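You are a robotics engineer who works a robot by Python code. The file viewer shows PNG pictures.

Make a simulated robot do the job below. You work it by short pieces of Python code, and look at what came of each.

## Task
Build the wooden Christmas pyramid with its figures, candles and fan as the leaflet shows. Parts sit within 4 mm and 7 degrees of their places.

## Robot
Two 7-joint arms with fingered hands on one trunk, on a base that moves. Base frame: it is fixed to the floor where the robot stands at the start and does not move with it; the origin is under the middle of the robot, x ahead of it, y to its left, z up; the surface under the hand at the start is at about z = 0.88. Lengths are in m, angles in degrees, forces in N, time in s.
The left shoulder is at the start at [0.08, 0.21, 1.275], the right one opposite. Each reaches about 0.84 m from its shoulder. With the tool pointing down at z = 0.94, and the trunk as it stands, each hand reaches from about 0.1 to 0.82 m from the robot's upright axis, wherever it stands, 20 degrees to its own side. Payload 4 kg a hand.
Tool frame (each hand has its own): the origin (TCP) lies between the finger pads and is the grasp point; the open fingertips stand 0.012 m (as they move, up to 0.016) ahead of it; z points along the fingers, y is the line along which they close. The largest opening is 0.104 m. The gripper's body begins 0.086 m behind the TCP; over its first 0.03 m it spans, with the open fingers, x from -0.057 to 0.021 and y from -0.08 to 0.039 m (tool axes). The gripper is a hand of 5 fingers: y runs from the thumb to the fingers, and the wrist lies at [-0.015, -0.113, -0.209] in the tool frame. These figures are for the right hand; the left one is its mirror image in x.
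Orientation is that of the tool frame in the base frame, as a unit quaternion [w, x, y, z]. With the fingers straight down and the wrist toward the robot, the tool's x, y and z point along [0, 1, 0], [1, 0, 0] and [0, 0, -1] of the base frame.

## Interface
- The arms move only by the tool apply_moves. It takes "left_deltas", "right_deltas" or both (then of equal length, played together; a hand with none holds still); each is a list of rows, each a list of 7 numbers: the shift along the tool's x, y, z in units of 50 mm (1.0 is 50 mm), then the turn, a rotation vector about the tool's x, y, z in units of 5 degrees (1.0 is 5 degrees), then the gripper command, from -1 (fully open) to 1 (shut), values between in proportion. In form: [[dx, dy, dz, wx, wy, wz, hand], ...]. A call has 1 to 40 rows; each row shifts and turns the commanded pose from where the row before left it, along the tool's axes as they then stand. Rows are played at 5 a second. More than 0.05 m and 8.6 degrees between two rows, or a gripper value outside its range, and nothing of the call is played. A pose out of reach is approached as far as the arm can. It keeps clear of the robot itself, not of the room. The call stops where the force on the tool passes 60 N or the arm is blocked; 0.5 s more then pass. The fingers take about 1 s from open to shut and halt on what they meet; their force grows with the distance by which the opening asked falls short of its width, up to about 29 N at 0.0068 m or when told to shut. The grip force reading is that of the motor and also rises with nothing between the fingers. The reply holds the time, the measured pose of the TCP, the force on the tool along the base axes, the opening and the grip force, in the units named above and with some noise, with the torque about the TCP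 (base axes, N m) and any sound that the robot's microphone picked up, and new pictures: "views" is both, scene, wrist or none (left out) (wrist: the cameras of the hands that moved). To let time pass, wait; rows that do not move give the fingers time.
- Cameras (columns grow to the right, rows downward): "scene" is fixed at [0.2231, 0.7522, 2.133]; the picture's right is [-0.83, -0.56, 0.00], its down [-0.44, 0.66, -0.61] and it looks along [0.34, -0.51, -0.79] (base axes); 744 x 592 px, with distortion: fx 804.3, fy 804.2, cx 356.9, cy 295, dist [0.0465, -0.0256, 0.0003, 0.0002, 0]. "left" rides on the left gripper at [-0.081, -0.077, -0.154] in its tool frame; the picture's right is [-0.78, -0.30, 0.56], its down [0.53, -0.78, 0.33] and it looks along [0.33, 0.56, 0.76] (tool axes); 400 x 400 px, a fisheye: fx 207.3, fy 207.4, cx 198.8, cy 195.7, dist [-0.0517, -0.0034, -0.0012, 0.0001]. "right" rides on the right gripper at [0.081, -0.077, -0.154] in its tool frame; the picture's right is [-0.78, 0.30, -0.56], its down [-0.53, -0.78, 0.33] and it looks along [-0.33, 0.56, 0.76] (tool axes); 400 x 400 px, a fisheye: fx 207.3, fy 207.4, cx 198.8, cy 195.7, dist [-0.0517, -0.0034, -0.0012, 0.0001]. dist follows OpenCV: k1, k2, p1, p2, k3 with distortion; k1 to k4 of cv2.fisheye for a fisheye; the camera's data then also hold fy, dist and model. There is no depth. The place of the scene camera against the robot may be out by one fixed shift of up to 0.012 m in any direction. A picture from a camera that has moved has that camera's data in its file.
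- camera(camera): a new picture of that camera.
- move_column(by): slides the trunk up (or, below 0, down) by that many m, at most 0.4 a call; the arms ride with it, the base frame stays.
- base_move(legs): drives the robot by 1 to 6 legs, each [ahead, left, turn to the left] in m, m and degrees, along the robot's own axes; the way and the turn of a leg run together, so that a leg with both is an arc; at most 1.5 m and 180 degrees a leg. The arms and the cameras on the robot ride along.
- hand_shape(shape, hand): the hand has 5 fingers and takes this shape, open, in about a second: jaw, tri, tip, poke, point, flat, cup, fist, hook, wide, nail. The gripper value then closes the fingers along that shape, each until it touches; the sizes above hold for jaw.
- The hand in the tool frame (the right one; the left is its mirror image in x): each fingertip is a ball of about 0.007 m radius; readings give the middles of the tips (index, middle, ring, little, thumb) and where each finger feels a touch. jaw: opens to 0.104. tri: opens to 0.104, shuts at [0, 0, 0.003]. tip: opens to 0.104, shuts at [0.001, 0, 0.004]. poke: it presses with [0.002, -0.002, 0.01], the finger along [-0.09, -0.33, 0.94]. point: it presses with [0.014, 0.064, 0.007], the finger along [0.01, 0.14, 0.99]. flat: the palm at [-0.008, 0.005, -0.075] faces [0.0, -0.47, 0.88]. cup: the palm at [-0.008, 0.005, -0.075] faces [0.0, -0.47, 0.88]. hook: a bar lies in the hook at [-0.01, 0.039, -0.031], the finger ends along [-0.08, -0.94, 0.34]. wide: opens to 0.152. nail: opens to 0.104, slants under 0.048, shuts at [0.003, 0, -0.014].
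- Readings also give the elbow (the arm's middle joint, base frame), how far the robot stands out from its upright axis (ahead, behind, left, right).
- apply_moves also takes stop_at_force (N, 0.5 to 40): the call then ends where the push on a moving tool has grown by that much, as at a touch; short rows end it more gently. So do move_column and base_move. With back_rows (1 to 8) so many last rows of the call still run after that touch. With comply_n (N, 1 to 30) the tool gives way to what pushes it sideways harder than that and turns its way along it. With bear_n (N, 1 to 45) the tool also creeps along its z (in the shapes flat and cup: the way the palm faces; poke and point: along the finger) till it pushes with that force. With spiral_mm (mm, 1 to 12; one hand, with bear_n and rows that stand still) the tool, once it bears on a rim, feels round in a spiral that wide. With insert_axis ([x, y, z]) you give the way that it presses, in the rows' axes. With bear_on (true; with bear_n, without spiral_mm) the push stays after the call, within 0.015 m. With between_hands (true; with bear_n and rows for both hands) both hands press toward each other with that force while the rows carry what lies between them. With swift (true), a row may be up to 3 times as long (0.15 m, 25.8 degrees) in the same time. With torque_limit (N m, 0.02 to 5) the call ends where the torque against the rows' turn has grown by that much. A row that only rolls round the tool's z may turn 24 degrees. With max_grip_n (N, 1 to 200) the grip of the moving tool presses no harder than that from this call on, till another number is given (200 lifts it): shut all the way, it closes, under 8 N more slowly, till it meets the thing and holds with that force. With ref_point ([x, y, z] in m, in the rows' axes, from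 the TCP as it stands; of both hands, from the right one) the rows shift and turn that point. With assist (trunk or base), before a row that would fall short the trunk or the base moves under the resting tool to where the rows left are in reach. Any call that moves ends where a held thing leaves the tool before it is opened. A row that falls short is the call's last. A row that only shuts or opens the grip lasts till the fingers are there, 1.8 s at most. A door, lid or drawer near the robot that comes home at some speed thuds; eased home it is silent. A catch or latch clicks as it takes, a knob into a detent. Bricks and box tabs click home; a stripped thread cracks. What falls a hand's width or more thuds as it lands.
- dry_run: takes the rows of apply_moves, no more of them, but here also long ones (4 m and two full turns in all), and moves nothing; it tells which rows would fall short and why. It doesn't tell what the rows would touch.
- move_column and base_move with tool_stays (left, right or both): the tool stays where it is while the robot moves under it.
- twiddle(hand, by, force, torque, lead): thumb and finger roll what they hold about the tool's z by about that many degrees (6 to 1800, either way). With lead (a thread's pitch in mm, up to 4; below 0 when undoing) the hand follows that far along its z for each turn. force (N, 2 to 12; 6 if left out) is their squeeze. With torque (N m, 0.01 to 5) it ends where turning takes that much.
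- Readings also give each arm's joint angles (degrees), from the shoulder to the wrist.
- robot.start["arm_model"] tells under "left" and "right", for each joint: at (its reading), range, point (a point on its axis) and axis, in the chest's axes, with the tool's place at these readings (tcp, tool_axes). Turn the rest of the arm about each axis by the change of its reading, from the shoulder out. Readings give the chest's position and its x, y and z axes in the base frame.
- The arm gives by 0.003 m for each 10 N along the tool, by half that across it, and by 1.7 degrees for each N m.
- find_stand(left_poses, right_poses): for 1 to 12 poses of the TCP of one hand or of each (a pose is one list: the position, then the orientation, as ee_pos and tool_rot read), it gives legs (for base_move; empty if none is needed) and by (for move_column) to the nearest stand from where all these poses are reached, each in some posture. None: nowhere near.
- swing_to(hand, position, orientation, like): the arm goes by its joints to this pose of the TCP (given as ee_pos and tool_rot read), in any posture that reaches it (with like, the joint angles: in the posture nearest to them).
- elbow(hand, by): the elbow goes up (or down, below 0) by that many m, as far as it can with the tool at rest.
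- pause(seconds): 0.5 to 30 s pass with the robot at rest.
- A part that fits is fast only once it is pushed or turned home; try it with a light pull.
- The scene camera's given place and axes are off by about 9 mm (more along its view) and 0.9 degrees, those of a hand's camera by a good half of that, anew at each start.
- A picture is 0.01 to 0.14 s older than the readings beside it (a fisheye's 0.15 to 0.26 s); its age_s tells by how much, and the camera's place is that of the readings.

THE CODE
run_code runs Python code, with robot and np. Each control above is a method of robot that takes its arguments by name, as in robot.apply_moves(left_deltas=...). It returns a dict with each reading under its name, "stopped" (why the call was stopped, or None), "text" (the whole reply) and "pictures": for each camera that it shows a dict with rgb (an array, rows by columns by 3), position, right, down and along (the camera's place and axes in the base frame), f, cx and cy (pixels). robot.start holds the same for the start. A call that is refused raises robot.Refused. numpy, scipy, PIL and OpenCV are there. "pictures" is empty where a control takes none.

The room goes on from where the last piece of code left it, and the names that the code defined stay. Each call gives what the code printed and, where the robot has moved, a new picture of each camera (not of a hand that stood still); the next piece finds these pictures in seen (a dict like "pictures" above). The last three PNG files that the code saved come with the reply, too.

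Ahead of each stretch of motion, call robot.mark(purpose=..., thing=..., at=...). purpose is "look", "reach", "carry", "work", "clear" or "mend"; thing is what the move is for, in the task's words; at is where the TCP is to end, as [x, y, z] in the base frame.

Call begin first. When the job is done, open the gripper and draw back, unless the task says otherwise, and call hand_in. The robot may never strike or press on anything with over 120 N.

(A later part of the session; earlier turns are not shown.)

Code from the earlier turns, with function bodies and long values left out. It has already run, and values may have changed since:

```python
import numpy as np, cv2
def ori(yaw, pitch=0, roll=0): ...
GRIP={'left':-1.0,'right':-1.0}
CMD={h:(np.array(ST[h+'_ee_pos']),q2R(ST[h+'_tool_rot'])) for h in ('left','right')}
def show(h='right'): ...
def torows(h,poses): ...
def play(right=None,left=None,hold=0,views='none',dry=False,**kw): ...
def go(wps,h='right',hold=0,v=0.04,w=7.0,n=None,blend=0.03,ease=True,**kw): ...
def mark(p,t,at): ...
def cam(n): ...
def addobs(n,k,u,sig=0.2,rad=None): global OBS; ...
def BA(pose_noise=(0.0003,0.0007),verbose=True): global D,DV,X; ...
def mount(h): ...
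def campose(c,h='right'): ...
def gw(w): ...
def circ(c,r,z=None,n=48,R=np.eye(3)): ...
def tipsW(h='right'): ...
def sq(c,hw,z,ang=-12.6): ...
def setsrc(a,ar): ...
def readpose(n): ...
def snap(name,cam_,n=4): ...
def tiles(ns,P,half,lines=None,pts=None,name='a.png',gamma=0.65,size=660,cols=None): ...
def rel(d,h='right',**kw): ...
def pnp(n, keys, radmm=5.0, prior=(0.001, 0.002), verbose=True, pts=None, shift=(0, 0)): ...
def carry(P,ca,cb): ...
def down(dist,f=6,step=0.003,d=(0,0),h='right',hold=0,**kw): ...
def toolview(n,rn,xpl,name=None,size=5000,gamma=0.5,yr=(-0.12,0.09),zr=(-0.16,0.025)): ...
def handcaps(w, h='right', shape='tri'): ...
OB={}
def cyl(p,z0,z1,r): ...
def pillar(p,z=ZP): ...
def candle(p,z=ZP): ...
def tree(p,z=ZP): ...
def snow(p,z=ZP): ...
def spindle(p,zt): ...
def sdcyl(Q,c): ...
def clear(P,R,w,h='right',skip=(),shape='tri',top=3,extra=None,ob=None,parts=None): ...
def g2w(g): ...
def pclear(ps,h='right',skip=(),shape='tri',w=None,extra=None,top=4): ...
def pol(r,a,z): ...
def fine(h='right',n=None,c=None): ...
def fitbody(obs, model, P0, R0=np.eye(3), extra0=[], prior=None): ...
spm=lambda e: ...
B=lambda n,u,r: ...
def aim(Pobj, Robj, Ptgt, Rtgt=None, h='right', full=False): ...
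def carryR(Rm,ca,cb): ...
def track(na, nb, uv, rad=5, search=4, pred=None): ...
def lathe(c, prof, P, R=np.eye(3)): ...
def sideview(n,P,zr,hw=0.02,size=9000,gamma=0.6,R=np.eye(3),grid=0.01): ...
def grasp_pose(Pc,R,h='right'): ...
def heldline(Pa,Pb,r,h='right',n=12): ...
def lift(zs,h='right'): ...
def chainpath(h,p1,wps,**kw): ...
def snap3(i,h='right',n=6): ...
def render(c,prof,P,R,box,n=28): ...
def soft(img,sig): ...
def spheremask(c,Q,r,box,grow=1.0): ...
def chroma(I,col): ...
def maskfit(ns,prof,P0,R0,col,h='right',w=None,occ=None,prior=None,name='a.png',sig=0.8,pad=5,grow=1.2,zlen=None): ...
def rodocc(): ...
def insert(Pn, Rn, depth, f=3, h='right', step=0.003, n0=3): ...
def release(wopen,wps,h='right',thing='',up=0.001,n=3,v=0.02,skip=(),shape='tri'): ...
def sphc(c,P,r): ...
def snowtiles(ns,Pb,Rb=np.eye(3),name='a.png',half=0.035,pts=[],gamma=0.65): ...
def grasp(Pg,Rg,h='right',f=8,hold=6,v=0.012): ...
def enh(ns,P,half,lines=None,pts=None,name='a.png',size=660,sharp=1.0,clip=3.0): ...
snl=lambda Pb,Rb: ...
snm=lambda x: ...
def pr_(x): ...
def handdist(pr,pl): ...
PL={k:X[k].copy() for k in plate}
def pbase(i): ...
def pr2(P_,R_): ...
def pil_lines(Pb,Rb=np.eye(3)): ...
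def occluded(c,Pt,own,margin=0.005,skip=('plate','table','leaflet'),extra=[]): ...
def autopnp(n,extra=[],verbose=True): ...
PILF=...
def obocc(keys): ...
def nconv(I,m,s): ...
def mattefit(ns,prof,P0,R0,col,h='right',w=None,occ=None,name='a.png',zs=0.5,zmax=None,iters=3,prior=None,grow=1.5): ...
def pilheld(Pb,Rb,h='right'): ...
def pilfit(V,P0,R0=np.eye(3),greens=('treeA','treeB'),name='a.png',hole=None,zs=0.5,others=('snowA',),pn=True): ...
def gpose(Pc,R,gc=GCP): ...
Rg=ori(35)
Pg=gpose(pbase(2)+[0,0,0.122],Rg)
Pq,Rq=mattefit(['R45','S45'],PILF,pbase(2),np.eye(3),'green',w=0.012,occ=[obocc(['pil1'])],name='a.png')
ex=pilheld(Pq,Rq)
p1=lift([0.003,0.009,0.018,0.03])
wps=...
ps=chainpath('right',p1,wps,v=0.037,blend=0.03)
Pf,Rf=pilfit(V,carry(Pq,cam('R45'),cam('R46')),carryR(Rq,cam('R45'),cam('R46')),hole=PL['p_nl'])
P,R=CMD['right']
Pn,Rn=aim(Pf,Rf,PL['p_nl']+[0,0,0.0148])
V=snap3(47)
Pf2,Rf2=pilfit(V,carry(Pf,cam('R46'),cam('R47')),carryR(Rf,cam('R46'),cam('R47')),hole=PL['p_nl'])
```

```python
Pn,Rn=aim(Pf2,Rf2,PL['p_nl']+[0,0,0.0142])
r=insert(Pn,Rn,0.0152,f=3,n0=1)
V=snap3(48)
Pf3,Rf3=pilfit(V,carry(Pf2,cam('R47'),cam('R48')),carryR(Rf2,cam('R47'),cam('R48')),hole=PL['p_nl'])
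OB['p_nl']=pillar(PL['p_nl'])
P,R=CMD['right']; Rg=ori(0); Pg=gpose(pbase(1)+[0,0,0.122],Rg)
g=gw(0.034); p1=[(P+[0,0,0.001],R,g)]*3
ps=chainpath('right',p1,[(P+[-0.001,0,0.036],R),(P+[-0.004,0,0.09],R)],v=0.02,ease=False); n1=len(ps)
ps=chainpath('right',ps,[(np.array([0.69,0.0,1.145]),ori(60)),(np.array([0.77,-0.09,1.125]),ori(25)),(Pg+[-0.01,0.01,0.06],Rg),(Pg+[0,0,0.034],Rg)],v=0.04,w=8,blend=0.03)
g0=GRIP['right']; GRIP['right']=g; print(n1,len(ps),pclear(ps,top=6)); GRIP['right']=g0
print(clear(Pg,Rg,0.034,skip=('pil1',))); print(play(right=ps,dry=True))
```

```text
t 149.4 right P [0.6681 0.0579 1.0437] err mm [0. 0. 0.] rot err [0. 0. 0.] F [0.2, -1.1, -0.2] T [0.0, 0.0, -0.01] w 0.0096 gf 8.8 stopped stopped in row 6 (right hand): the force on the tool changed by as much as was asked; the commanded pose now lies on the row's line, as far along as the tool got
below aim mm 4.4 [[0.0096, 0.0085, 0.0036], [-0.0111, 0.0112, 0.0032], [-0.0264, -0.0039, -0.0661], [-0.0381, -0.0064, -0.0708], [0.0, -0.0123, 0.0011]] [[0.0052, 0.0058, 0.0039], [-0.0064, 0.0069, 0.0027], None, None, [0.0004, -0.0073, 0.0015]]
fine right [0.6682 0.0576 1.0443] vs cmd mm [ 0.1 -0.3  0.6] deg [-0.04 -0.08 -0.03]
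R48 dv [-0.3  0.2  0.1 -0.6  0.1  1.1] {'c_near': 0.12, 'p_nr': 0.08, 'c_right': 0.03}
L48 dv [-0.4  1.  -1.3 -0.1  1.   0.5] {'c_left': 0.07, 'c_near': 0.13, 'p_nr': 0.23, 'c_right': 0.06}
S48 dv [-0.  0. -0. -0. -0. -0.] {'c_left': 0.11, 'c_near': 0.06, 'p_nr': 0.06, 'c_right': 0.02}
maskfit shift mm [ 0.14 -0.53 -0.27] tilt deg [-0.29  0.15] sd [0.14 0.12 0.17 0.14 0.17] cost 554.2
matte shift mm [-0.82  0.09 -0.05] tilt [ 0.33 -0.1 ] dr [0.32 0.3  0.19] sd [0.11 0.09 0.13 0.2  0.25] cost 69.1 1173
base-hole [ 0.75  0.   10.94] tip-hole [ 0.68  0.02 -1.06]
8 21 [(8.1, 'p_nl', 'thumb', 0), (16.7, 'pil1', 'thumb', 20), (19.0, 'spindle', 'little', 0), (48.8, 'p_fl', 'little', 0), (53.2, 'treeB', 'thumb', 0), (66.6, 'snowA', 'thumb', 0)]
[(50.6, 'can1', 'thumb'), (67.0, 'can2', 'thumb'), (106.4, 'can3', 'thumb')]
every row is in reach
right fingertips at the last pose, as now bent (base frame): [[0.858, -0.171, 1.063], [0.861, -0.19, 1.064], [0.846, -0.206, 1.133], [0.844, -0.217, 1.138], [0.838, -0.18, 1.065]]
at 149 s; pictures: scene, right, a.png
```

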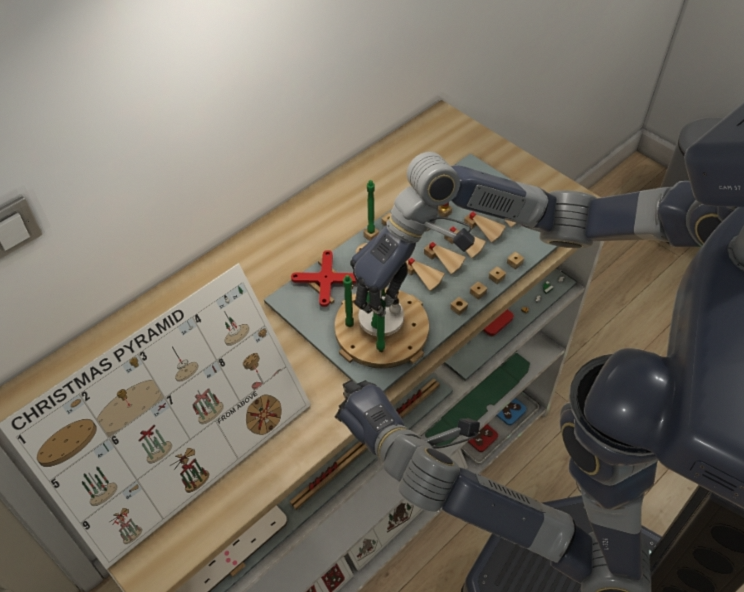

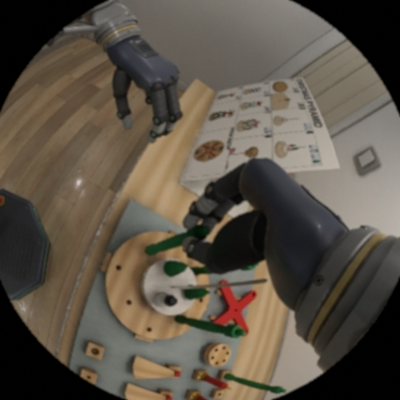

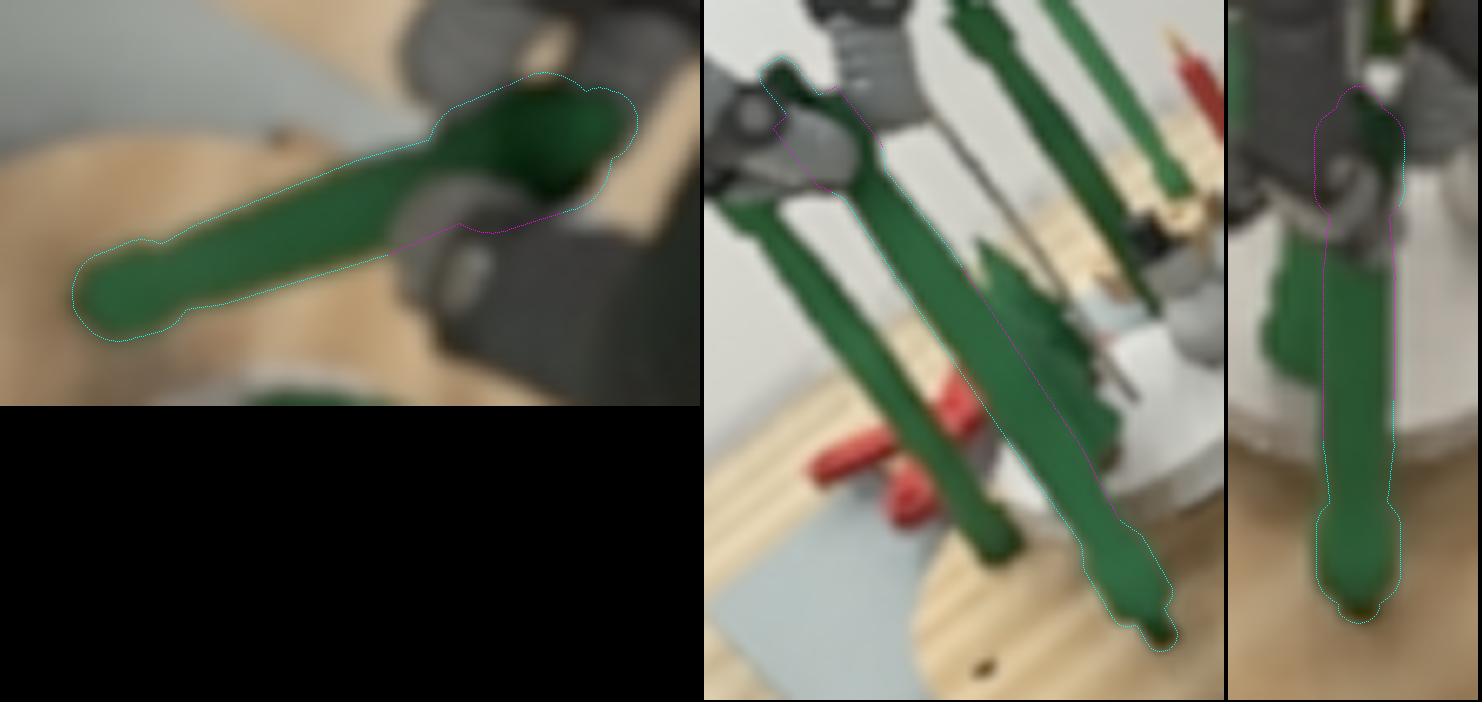

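```python
OB.pop('p_nl')
P,R=CMD['right']
r=insert(P+[-0.0008,0,0.0004],R,0.0125,f=3,n0=1,step=0.0025)
V=snap3(49)
Pf4,Rf4=pilfit(V,carry(Pf3,cam('R48'),cam('R49')),carryR(Rf3,cam('R48'),cam('R49')),hole=PL['p_nl'])
```

```text
t 150.8 right P [0.6681 0.0574 1.044 ] err mm [0. 0. 0.] rot err [0. 0. 0.] F [0.0, 0.2, 1.1] T [0.01, -0.01, -0.01] w 0.0071 gf 9.7 stopped stopped in row 5 (right hand): the force on the tool changed by as much as was asked; the commanded pose now lies on the row's line, as far along as the tool got
below aim mm 0.7 [[0.0096, 0.0085, 0.0036], [-0.0085, 0.0111, 0.0035], [-0.0264, -0.0039, -0.0661], [-0.0381, -0.0064, -0.0708], [0.0004, -0.0125, 0.0031]] [[0.0051, 0.0045, 0.0039], [-0.007, 0.007, 0.0031], None, None, [-0.0005, -0.0071, 0.0027]]
fine right [0.6675 0.0575 1.0443] vs cmd mm [-0.6  0.1  0.3] deg [-0.05 -0.03 -0.01]
R49 dv [-0.5  0.2 -0.1 -0.4 -0.4  0.5] {'c_near': 0.02, 'p_nr': 0.03, 'c_right': 0.03}
L49 dv [-0.3  0.7 -1.7 -0.6  0.7  0.5] {'c_left': 0.08, 'c_near': 0.06, 'p_nr': 0.29, 'c_right': 0.04}
S49 dv [ 0.  0. -0. -0.  0. -0.] {'c_left': 0.11, 'c_near': 0.05, 'p_nr': 0.06, 'c_right': 0.02}
maskfit shift mm [ 1.14 -2.14 -0.37] tilt deg [-0.58  0.93] sd [0.15 0.13 0.16 0.14 0.17] cost 626.2
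matte shift mm [ 0.07 -1.36 -0.67] tilt [0.14 0.55] dr [0.3  0.23 0.16] sd [0.11 0.09 0.14 0.21 0.25] cost 77.8 1151
base-hole [ 0.26 -1.19 10.55] tip-hole [ 0.23 -1.3  -1.45]
at 151 s; pictures: scene, a.png
```

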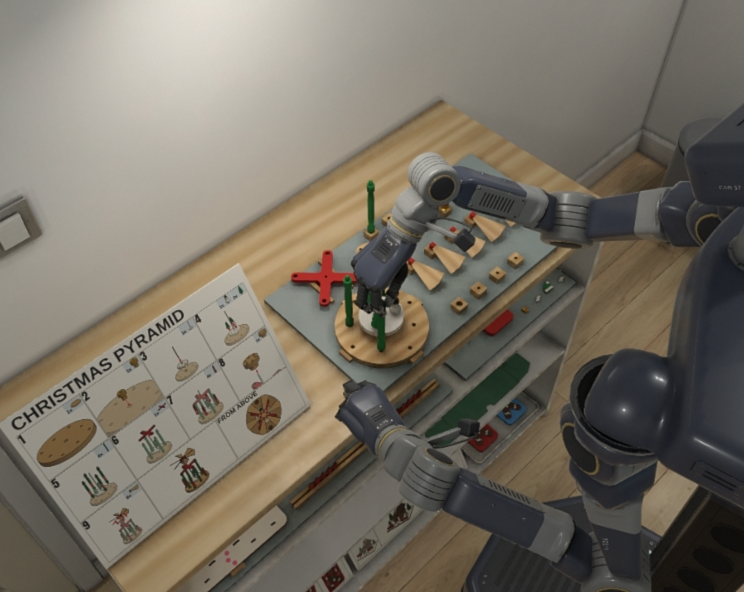

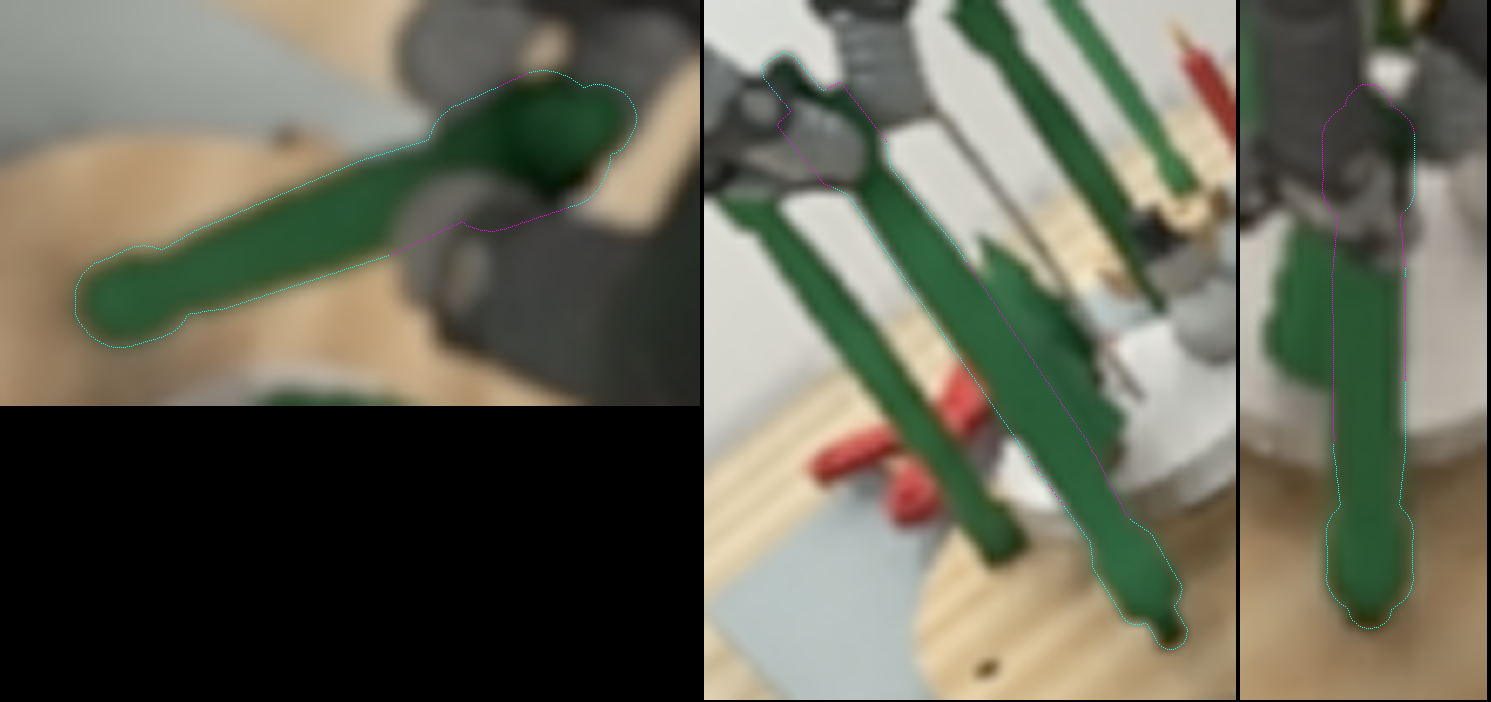

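```python
P,R=CMD['right']
Pn,Rn=aim(Pf4,Rf4,PL['p_nl']+[0,0,0.0122])
play(right=[(P+[0,0,0.0015],R,1),(Pn,Rn,1)],hold=4); show('right')
V=snap3(50)
Pf5,Rf5=pilfit(V,carry(Pf4,cam('R49'),cam('R50')),carryR(Rf4,cam('R49'),cam('R50')),hole=PL['p_nl'])
tiles(['L50','S50','R50'],PL['p_nl']+[0,0,0.005],0.015,lines=[circ(PL['p_nl'],0.004)],name='b.png',size=500)
```

```text
t 152.1 right P [0.6653 0.0569 1.0451] err mm [-1.7 -0.6 -0.8] rot err [-0.35 -0.43  0.12] F [-0.3, 0.0, -0.1] T [0.02, 0.0, -0.03] w 0.0071 gf 10.1 stopped None
fine right [0.6659 0.0566 1.0459] vs cmd mm [-1.1 -0.8  0. ] deg [-0.3  -0.35  0.03]
R50 dv [-1.2 -0.   0.5  0.3 -0.6  1. ] {'c_near': 0.04, 'p_nr': 0.03, 'c_right': 0.05}
L50 dv [-0.7  0.8 -2.  -0.8  0.5 -0.3] {'c_left': 0.13, 'c_near': 0.07, 'p_nr': 0.3, 'c_right': 0.02}
S50 dv [-0.  0. -0. -0.  0. -0.] {'c_left': 0.1, 'c_near': 0.05, 'p_nr': 0.06, 'c_right': 0.02}
maskfit shift mm [ 1.06 -0.8  -0.74] tilt deg [-1.45  0.72] sd [0.15 0.13 0.17 0.15 0.17] cost 618.9
matte shift mm [-0.13 -0.1  -0.99] tilt [-0.71  0.44] dr [0.25 0.3  0.35] sd [0.11 0.09 0.14 0.21 0.25] cost 72.7 1141
base-hole [ 0.08 -1.25 11.65] tip-hole [ 0.23 -1.34 -0.35]
at 152 s; pictures: scene, a.png, b.png
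```

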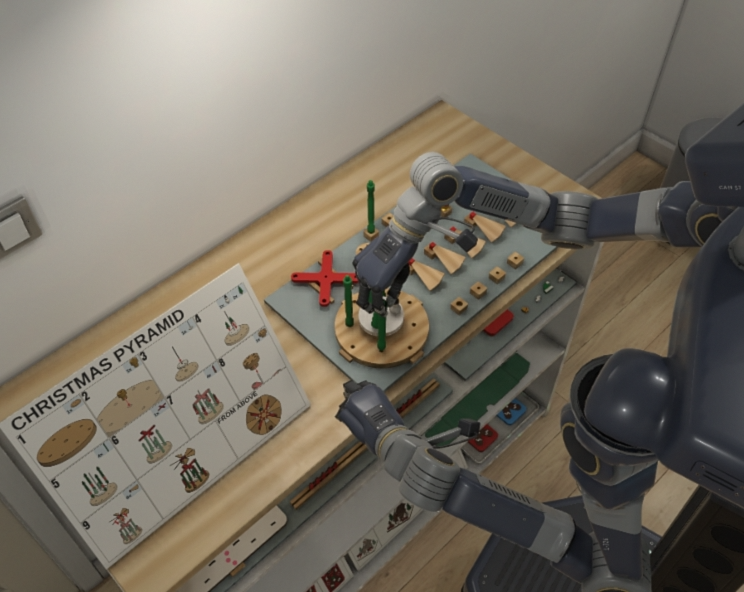

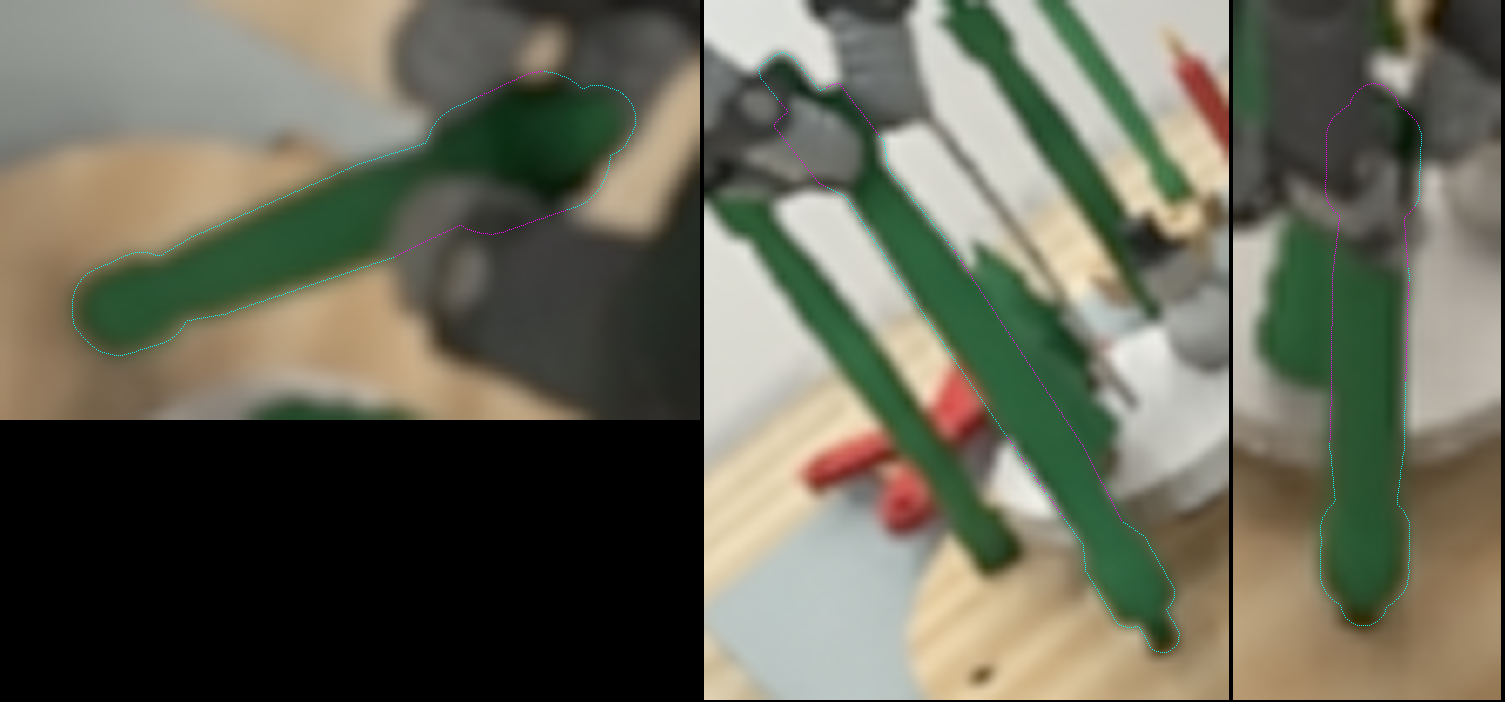

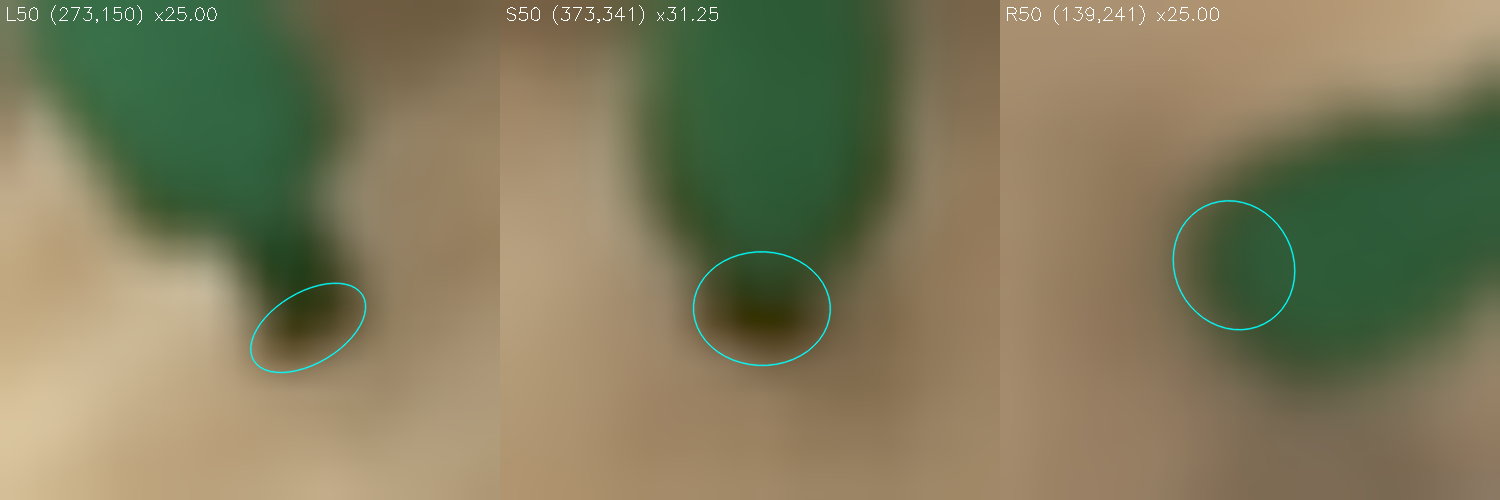

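```python
P,R=CMD['right']
play(right=[(P+[-0.0002,0.0014,0.0002],R,1)],hold=3); show('right')
V=snap3(51)
Pf6,Rf6=pilfit(V,carry(Pf5,cam('R50'),cam('R51')),carryR(Rf5,cam('R50'),cam('R51')),hole=PL['p_nl'],name=None)
tiles(['L51','S51','R51'],PL['p_nl']+[0,0,0.005],0.015,lines=[circ(PL['p_nl'],0.004)],name='b.png',size=500)
```

```text
t 153.0 right P [0.6667 0.0586 1.0461] err mm [ 1.   0.6 -0. ] rot err [-0.05 -0.08  0.09] F [0.6, 0.0, -0.3] T [0.0, -0.03, 0.0] w 0.0071 gf 10.9 stopped None
fine right [0.6667 0.0584 1.0457] vs cmd mm [ 1.   0.4 -0.5] deg [-0.   -0.02  0.05]
R51 dv [-0.6 -0.2 -0.5 -0.4 -0.5  1.1] {'c_near': 0.09, 'p_nr': 0.14, 'c_right': 0.02}
L51 dv [-0.6  0.7 -1.9 -0.7  0.4 -0.4] {'c_left': 0.12, 'c_near': 0.06, 'p_nr': 0.3, 'c_right': 0.01}
S51 dv [ 0.  0. -0. -0.  0. -0.] {'c_left': 0.1, 'c_near': 0.05, 'p_nr': 0.06, 'c_right': 0.02}
maskfit shift mm [-0.13 -0.94 -0.22] tilt deg [-1.32  0.81] sd [0.15 0.13 0.16 0.14 0.17] cost 637.7
matte shift mm [-1.14 -0.19 -0.23] tilt [-0.67  0.44] dr [0.29 0.32 0.25] sd [0.12 0.08 0.14 0.2  0.26] cost 68.4 1159
base-hole [ 0.84  0.05 12.24] tip-hole [ 0.98 -0.05  0.25]
at 153 s; pictures: scene, b.png
```

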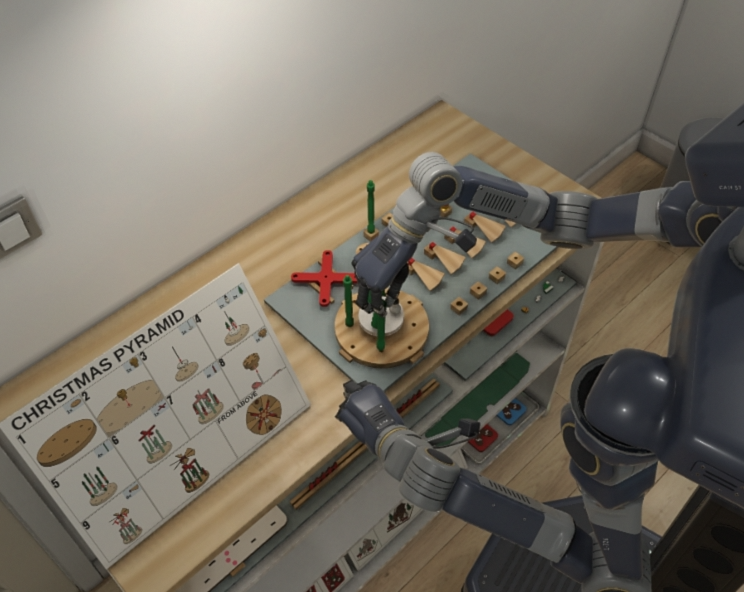

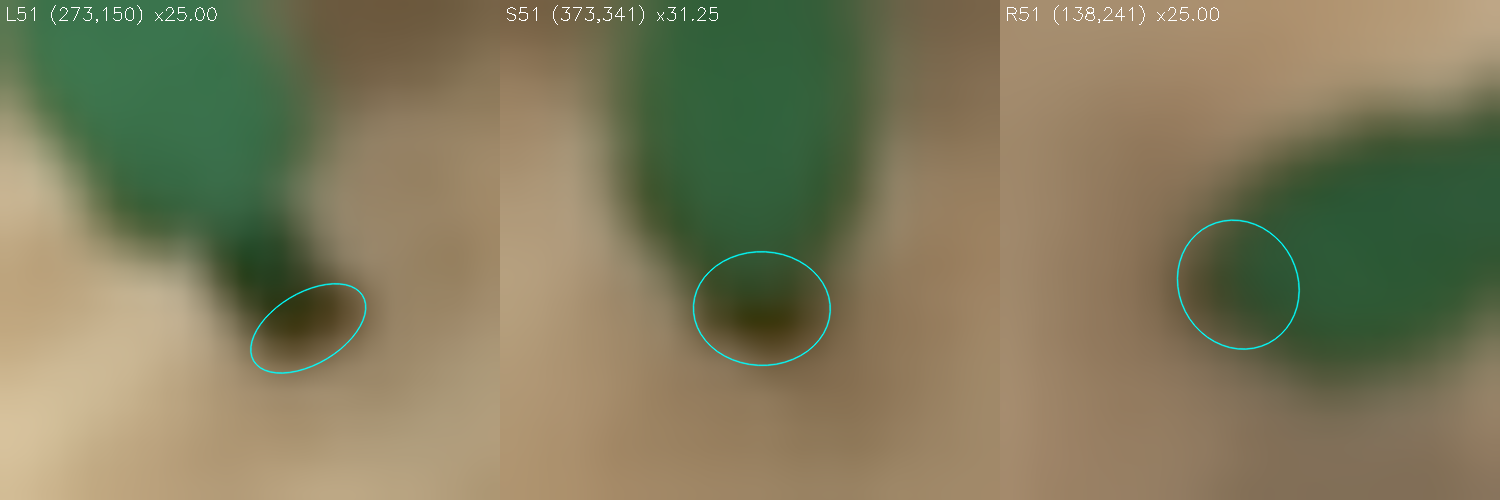

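```python
P,R=CMD['right']
r=insert(P+[-0.0010,-0.0001,0.0],R,0.0135,f=3,n0=1,step=0.0025)
V=snap3(52)
Pf7,Rf7=pilfit(V,carry(Pf6,cam('R51'),cam('R52')),carryR(Rf6,cam('R51'),cam('R52')),hole=PL['p_nl'],name=None)
tiles(['L52','S52','R52'],PL['p_nl']+[0,0,0.005],0.015,lines=[circ(PL['p_nl'],0.004)],name='b.png',size=500)
```

```text
t 155.0 right P [0.6649 0.0592 1.0333] err mm [-0.8  0.9  1.1] rot err [ 0.07 -0.07  0.04] F [0.1, -0.4, 2.1] T [-0.07, -0.05, 0.01] w 0.0072 gf 10.4 stopped None
below aim mm 12.4 [[0.0096, 0.0085, 0.0036], [-0.0094, 0.011, 0.0025], [-0.0264, -0.0039, -0.0661], [-0.0381, -0.0064, -0.0708], [0.0004, -0.0125, 0.0031]] [[0.0043, 0.0051, 0.0035], [-0.0067, 0.0064, 0.0025], None, None, [-0.0009, -0.0067, 0.0033]]
fine right [0.6647 0.0592 1.0334] vs cmd mm [-1.   0.9  1.2] deg [0.05 0.02 0.02]
R52 dv [-0.3  0.7 -0.1 -1.1  0.   1.3] {'c_near': 0.2, 'p_nr': 0.13, 'c_right': 0.03}
L52 dv [-0.7  0.8 -1.8 -0.7  0.4 -0.5] {'c_left': 0.12, 'c_near': 0.07, 'p_nr': 0.34, 'c_right': 0.01}
S52 dv [ 0.  0. -0. -0.  0. -0.] {'c_left': 0.11, 'c_near': 0.06, 'p_nr': 0.05, 'c_right': 0.02}
maskfit shift mm [ 1.05 -1.64 -0.38] tilt deg [-1.35  0.72] sd [0.15 0.12 0.17 0.14 0.18] cost 695.2
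matte shift mm [ 0.01 -1.01  0.24] tilt [-0.78  0.46] dr [0.34 0.22 0.19] sd [0.11 0.08 0.14 0.2  0.24] cost 118.5 1187
base-hole [-0.18  0.12  0.24] tip-hole [ -0.01   0.02 -11.75]
at 155 s; pictures: scene, right, b.png
```

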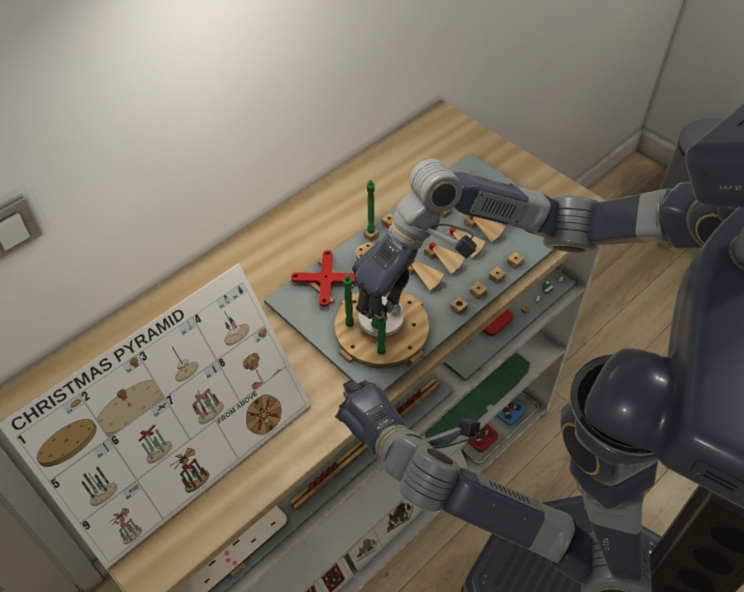

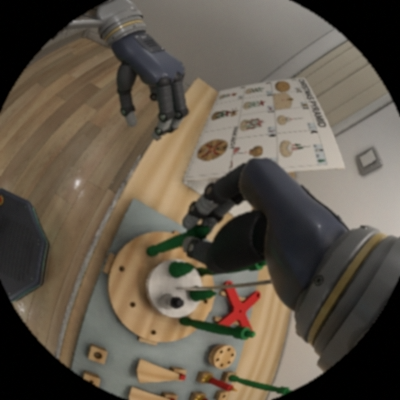

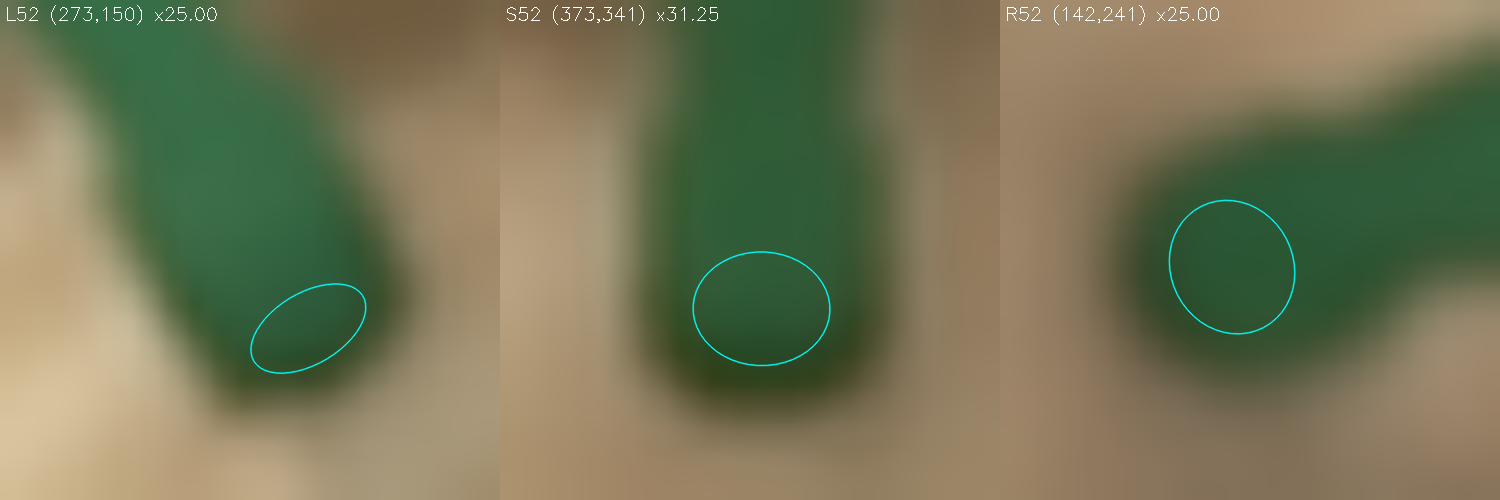

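```python
OB['p_nl']=pillar(PL['p_nl'])
P,R=CMD['right']; Rg=ori(0); Pg=gpose(pbase(1)+[0,0,0.122],Rg)
g=gw(0.034); p1=[(P+[0,0,0.001],R,g)]*3
ps=chainpath('right',p1,[(P+[0,0,0.036],R),(P+[-0.003,0,0.09],R)],v=0.02,ease=False); n1=len(ps)
ps=chainpath('right',ps,[(np.array([0.69,0.0,1.14]),ori(60)),(np.array([0.77,-0.09,1.125]),ori(25)),(Pg+[-0.01,0.01,0.06],Rg),(Pg+[0,0,0.034],Rg)],v=0.04,w=8,blend=0.03)
g0=GRIP['right']; GRIP['right']=g; c=pclear(ps,top=6); print(n1,len(ps),c); GRIP['right']=g0
assert c[0][0]>4 and c[1][0]>10
mark('clear','green pillar',ps[n1-1][0]); play(right=ps[:n1])
mark('reach','green pillar',Pg); play(right=ps[n1:],hold=3); show('right')
V=snap3(53)
tiles(['R53','S53'],pbase(1)+[0,0,0.08],0.08,lines=pil_lines(pbase(1)),name='a.png',size=600)
tiles(['L53','S53'],PL['p_nl']+[0,0,0.07],0.085,lines=pil_lines(PL['p_nl']),name='b.png',size=600)
```

```text
8 21 [(7.3, 'p_nl', 'thumb', 0), (16.7, 'pil1', 'thumb', 20), (19.9, 'spindle', 'little', 0), (45.2, 'p_fl', 'little', 0), (45.7, 'treeB', 'thumb', 0), (60.4, 'snowA', 'thumb', 0)]
t 161.2 right P [ 0.8511 -0.1812  1.0626] err mm [ 1.4 -0.4 -3.4] rot err [0.16 0.32 0.16] F [0.8, 0.1, -0.3] T [-0.01, 0.02, -0.03] w 0.035 gf 0.0 stopped None
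fine right [ 0.8511 -0.1819  1.0629] vs cmd mm [ 1.5 -1.1 -3.2] deg [0.2  0.3  0.09]
at 161 s; pictures: scene, right, a.png, b.png
```

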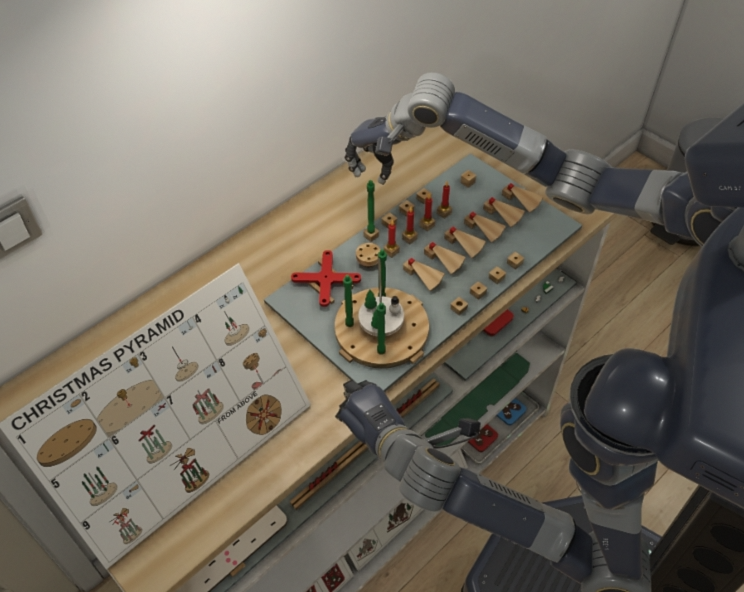

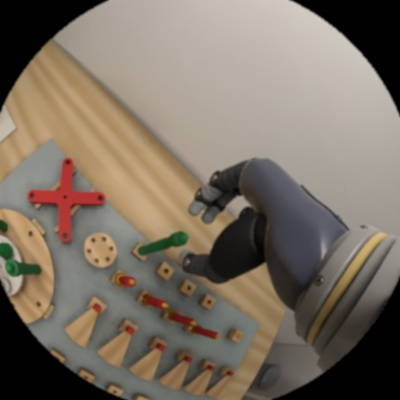

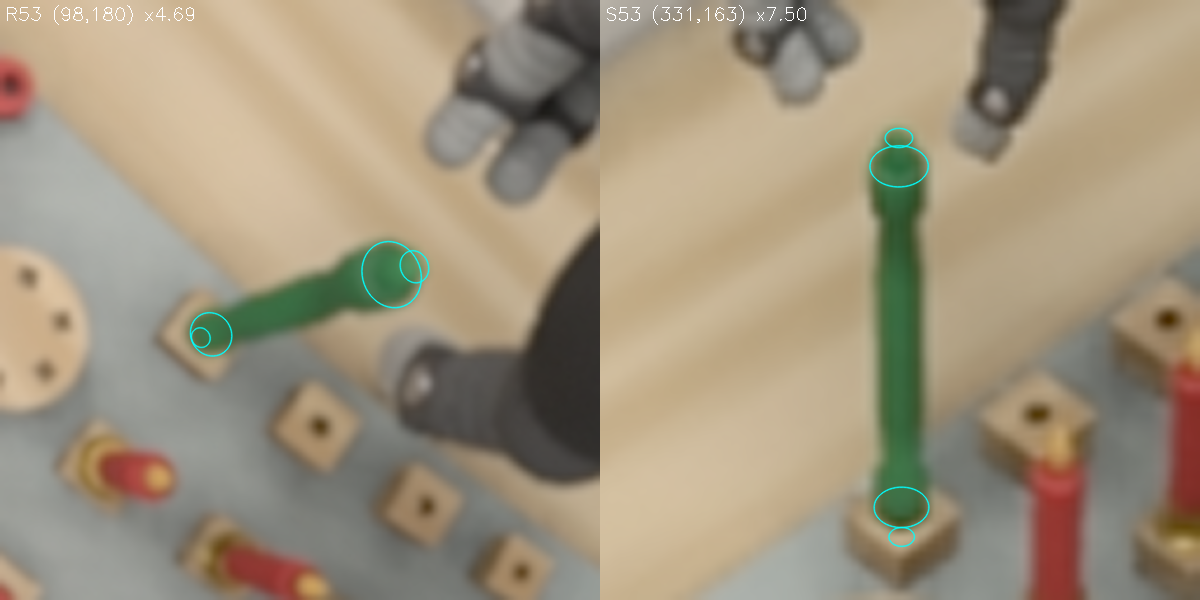

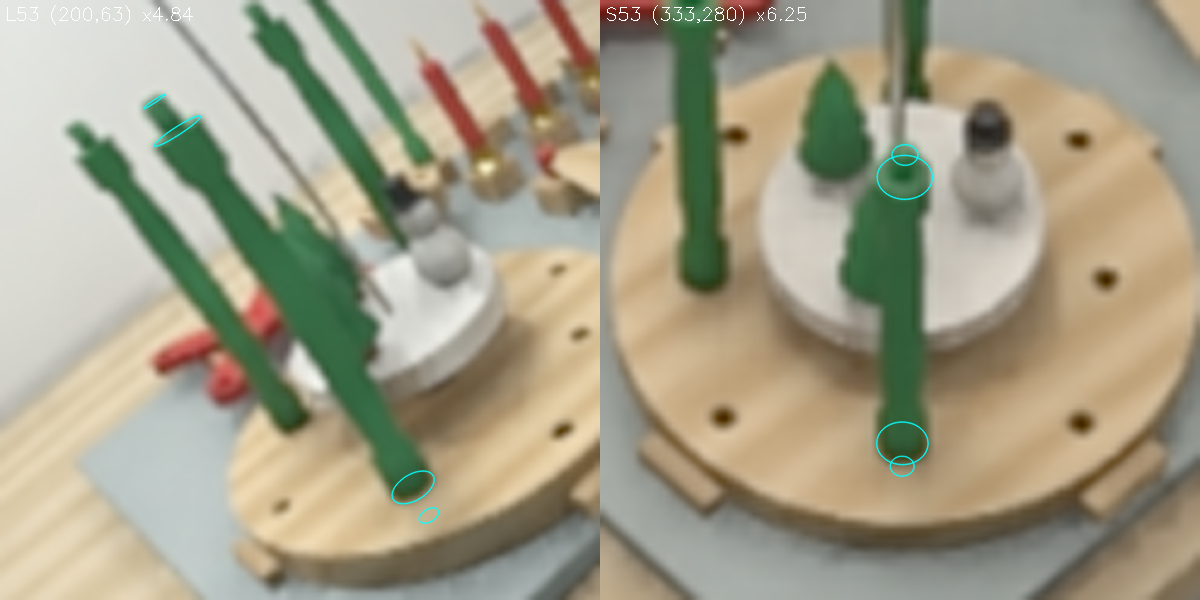

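```python
mark('reach','green pillar',Pg)
r=grasp(Pg+[0.0008,-0.0003,-0.0018],Rg,f=10,v=0.014)
V=snap3(54)
Pq,Rq=mattefit(['R54','S54'],PILF,pbase(1),np.eye(3),'green',w=0.012,occ=[],name='a.png')
P,R=CMD['right']; print('in tool',((Pq+Rq[:,2]*0.122-P)@R*1000).round(1),(Rq[:,2]@R).round(3))
ex=pilheld(Pq,Rq); OB.pop('pil1')
Rn=ori(-32); Pn=gpose(PL['p_nr']+[0,0,0.122+0.036],Rn,(Pq+Rq[:,2]*0.122-P)@R)
p1=lift([0.003,0.009,0.018,0.03])
wps=[(np.r_[P[:2]+[-0.004,0.002],1.135],R),(np.array([0.76,-0.14,1.135]),ori(-15)),(np.array([0.665,-0.085,1.115]),Rn),(Pn+[-0.004,-0.008,0.025],Rn),(Pn,Rn)]
ps=chainpath('right',p1,wps,v=0.037,blend=0.03)
print(len(ps),pclear(ps,extra=ex,w=0.012,top=8)); print(handdist(ps,[(*CMD['left'],0)]))
print(play(right=ps,dry=True))
```

```text
t 165.3 right P [ 0.8499 -0.1808  1.0312] err mm [-0.6  0.3  1. ] rot err [-0.16  0.16  0.16] F [-0.4, -0.1, -0.1] T [-0.01, -0.03, 0.02] w 0.0084 gf 8.4 stopped None
[[0.008, 0.0088, 0.0036], [-0.009, 0.0082, 0.0026], [-0.025, -0.0066, -0.063], [-0.037, -0.0063, -0.0691], [-0.0009, -0.0138, 0.0026]] [[0.0062, 0.0051, 0.0041], [-0.0056, 0.0042, 0.0025], None, None, [0.0001, -0.0086, 0.0028]]
fine right [ 0.8492 -0.1813  1.0314] vs cmd mm [-1.3 -0.2  1.1] deg [-0.22  0.09  0.11]
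maskfit shift mm [ 0.59 -3.14 -0.48] tilt deg [-0.2   0.82] sd [0.25 0.27 0.27 0.23 0.22] cost 219.4
matte shift mm [ 0.14 -2.02 -3.03] tilt [ 0.74 -0.5 ] dr [0.5  0.22] sd [0.26 0.3  0.69 0.49 0.56] cost 88.8 814
in tool [-2.5  1.2  5.9] [-0.013  0.011 -1.   ]
16 [(-0.0, 'table', 'held', 0), (9.9, 'spindle', 'held', 15), (12.7, 'can1', 'held', 8), (17.7, 'snowA', 'held', 15), (20.0, 'plate', 'held', 15), (40.5, 'hub', 'held', 0), (50.7, 'blade1', 'held', 12), (52.2, 'treeB', 'held', 15)]
[336, 339, 343, 350, 356, 371, 381, 365, 341, 317, 292, 268, 241, 211, 187, 176]
every row is in reach
right fingertips at the last pose, as now bent (base frame): [[0.664, -0.02, 1.065], [0.654, -0.033, 1.066], [0.634, -0.04, 1.133], [0.627, -0.05, 1.138], [0.64, -0.015, 1.066]]
at 165 s; pictures: scene, right, a.png
```

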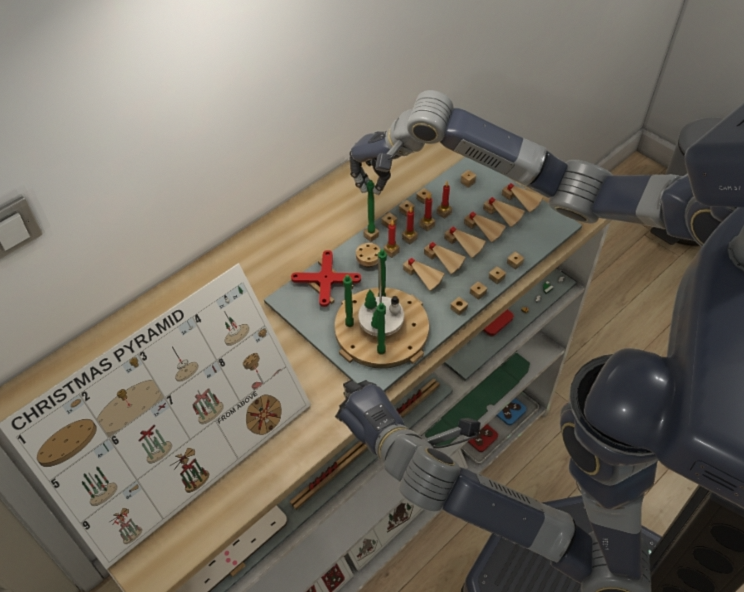

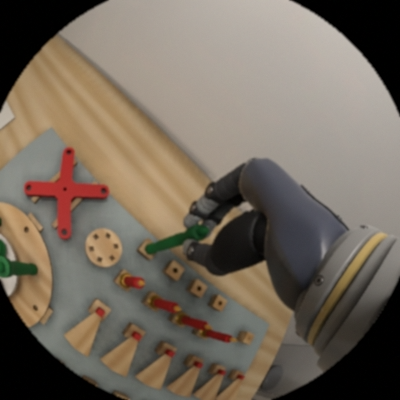

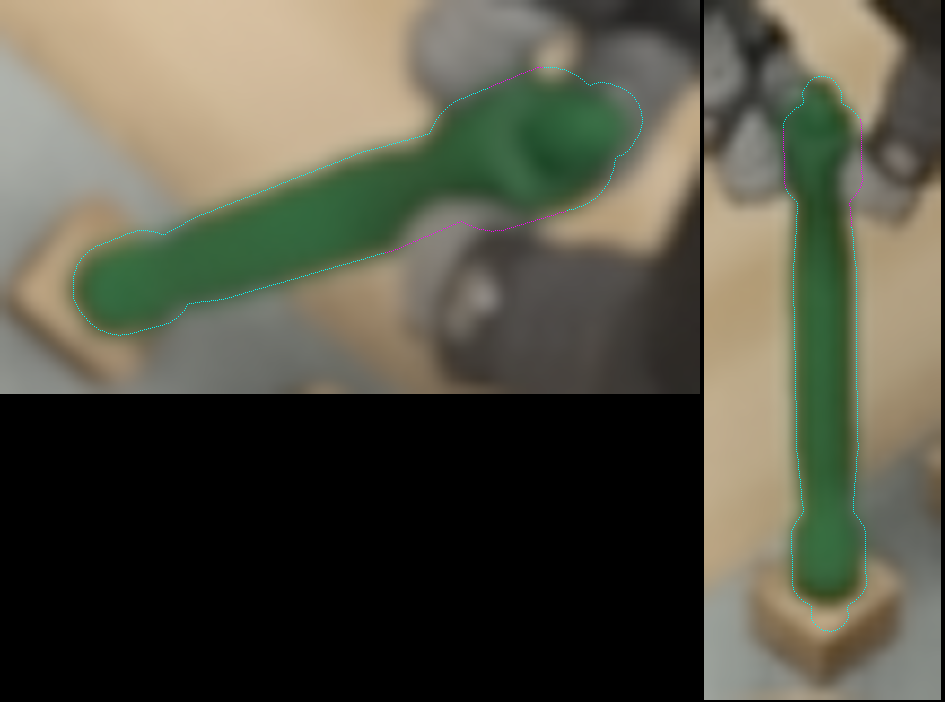

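```python
Pq=pbase(1); Rq=np.eye(3); ex=pilheld(Pq,Rq)
Rn=ori(-32); Pn=gpose(PL['p_nr']+[0,0,0.122+0.036],Rn,(Pq+Rq[:,2]*0.122-P)@R)
wps=[(np.r_[P[:2]+[-0.004,0.002],1.14],R),(np.array([0.76,-0.135,1.14]),ori(-15)),(np.array([0.665,-0.085,1.12]),Rn),(Pn+[-0.004,-0.006,0.025],Rn),(Pn,Rn)]
ps=chainpath('right',p1,wps,v=0.037,blend=0.03)
print(len(ps),pclear(ps,extra=ex,w=0.012,top=5))
mark('carry','green pillar',Pn-[0,0,0.036]); play(right=ps,hold=4); show('right')
V=snap3(55)
Pf,Rf=pilfit(V,carry(Pq,cam('R54'),cam('R55')),carryR(Rq,cam('R54'),cam('R55')),hole=PL['p_nr'])
P,R=CMD['right']; print('in tool',((Pf+Rf[:,2]*0.122-P)@R*1000).round(1),(Rf[:,2]@R).round(3))
```

```text
17 [(3.0, 'table', 'held', 0), (10.1, 'spindle', 'held', 16), (17.5, 'snowA', 'held', 16), (20.0, 'plate', 'held', 16), (21.9, 'can1', 'held', 8)]
t 169.6 right P [ 0.6527 -0.0228  1.0663] err mm [ 2.1  3.5 -0.8] rot err [ 0.36  0.07 -0.1 ] F [0.2, 0.0, -0.2] T [-0.04, 0.0, 0.02] w 0.0064 gf 10.3 stopped None
fine right [ 0.652  -0.0225  1.0663] vs cmd mm [ 1.4  3.8 -0.8] deg [ 0.33  0.07 -0.08]
R55 dv [ 0.6 -0.   0.2 -0.1  1.2 -0.1] {'c_far': 0.09, 'c_left': 0.15, 'c_near': 0.09, 'c_right': 0.03}
L55 dv [-0.3  0.8 -1.8 -0.4  0.6 -0.3] {'c_left': 0.07, 'c_near': 0.05, 'p_nr': 0.17}
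S55 dv [-0.  0. -0. -0. -0. -0.] {'c_left': 0.11, 'c_near': 0.03, 'p_nr': 0.09}
maskfit shift mm [ 1.07 -2.11  1.71] tilt deg [-0.75  0.67] sd [0.17 0.2  0.21 0.2  0.16] cost 377.8
matte shift mm [ 0.68 -1.47  1.22] tilt [-0.67  0.42] dr [0.34 0.3  0.25] sd [0.11 0.17 0.21 0.41 0.28] cost 125.8 1361
base-hole [ 2.29  3.33 36.46] tip-hole [ 2.43  3.24 24.46]
in tool [ 0.6 -1.1  1.6] [ 0.004 -0.018 -1.   ]
at 170 s; pictures: scene, right, a.png
```

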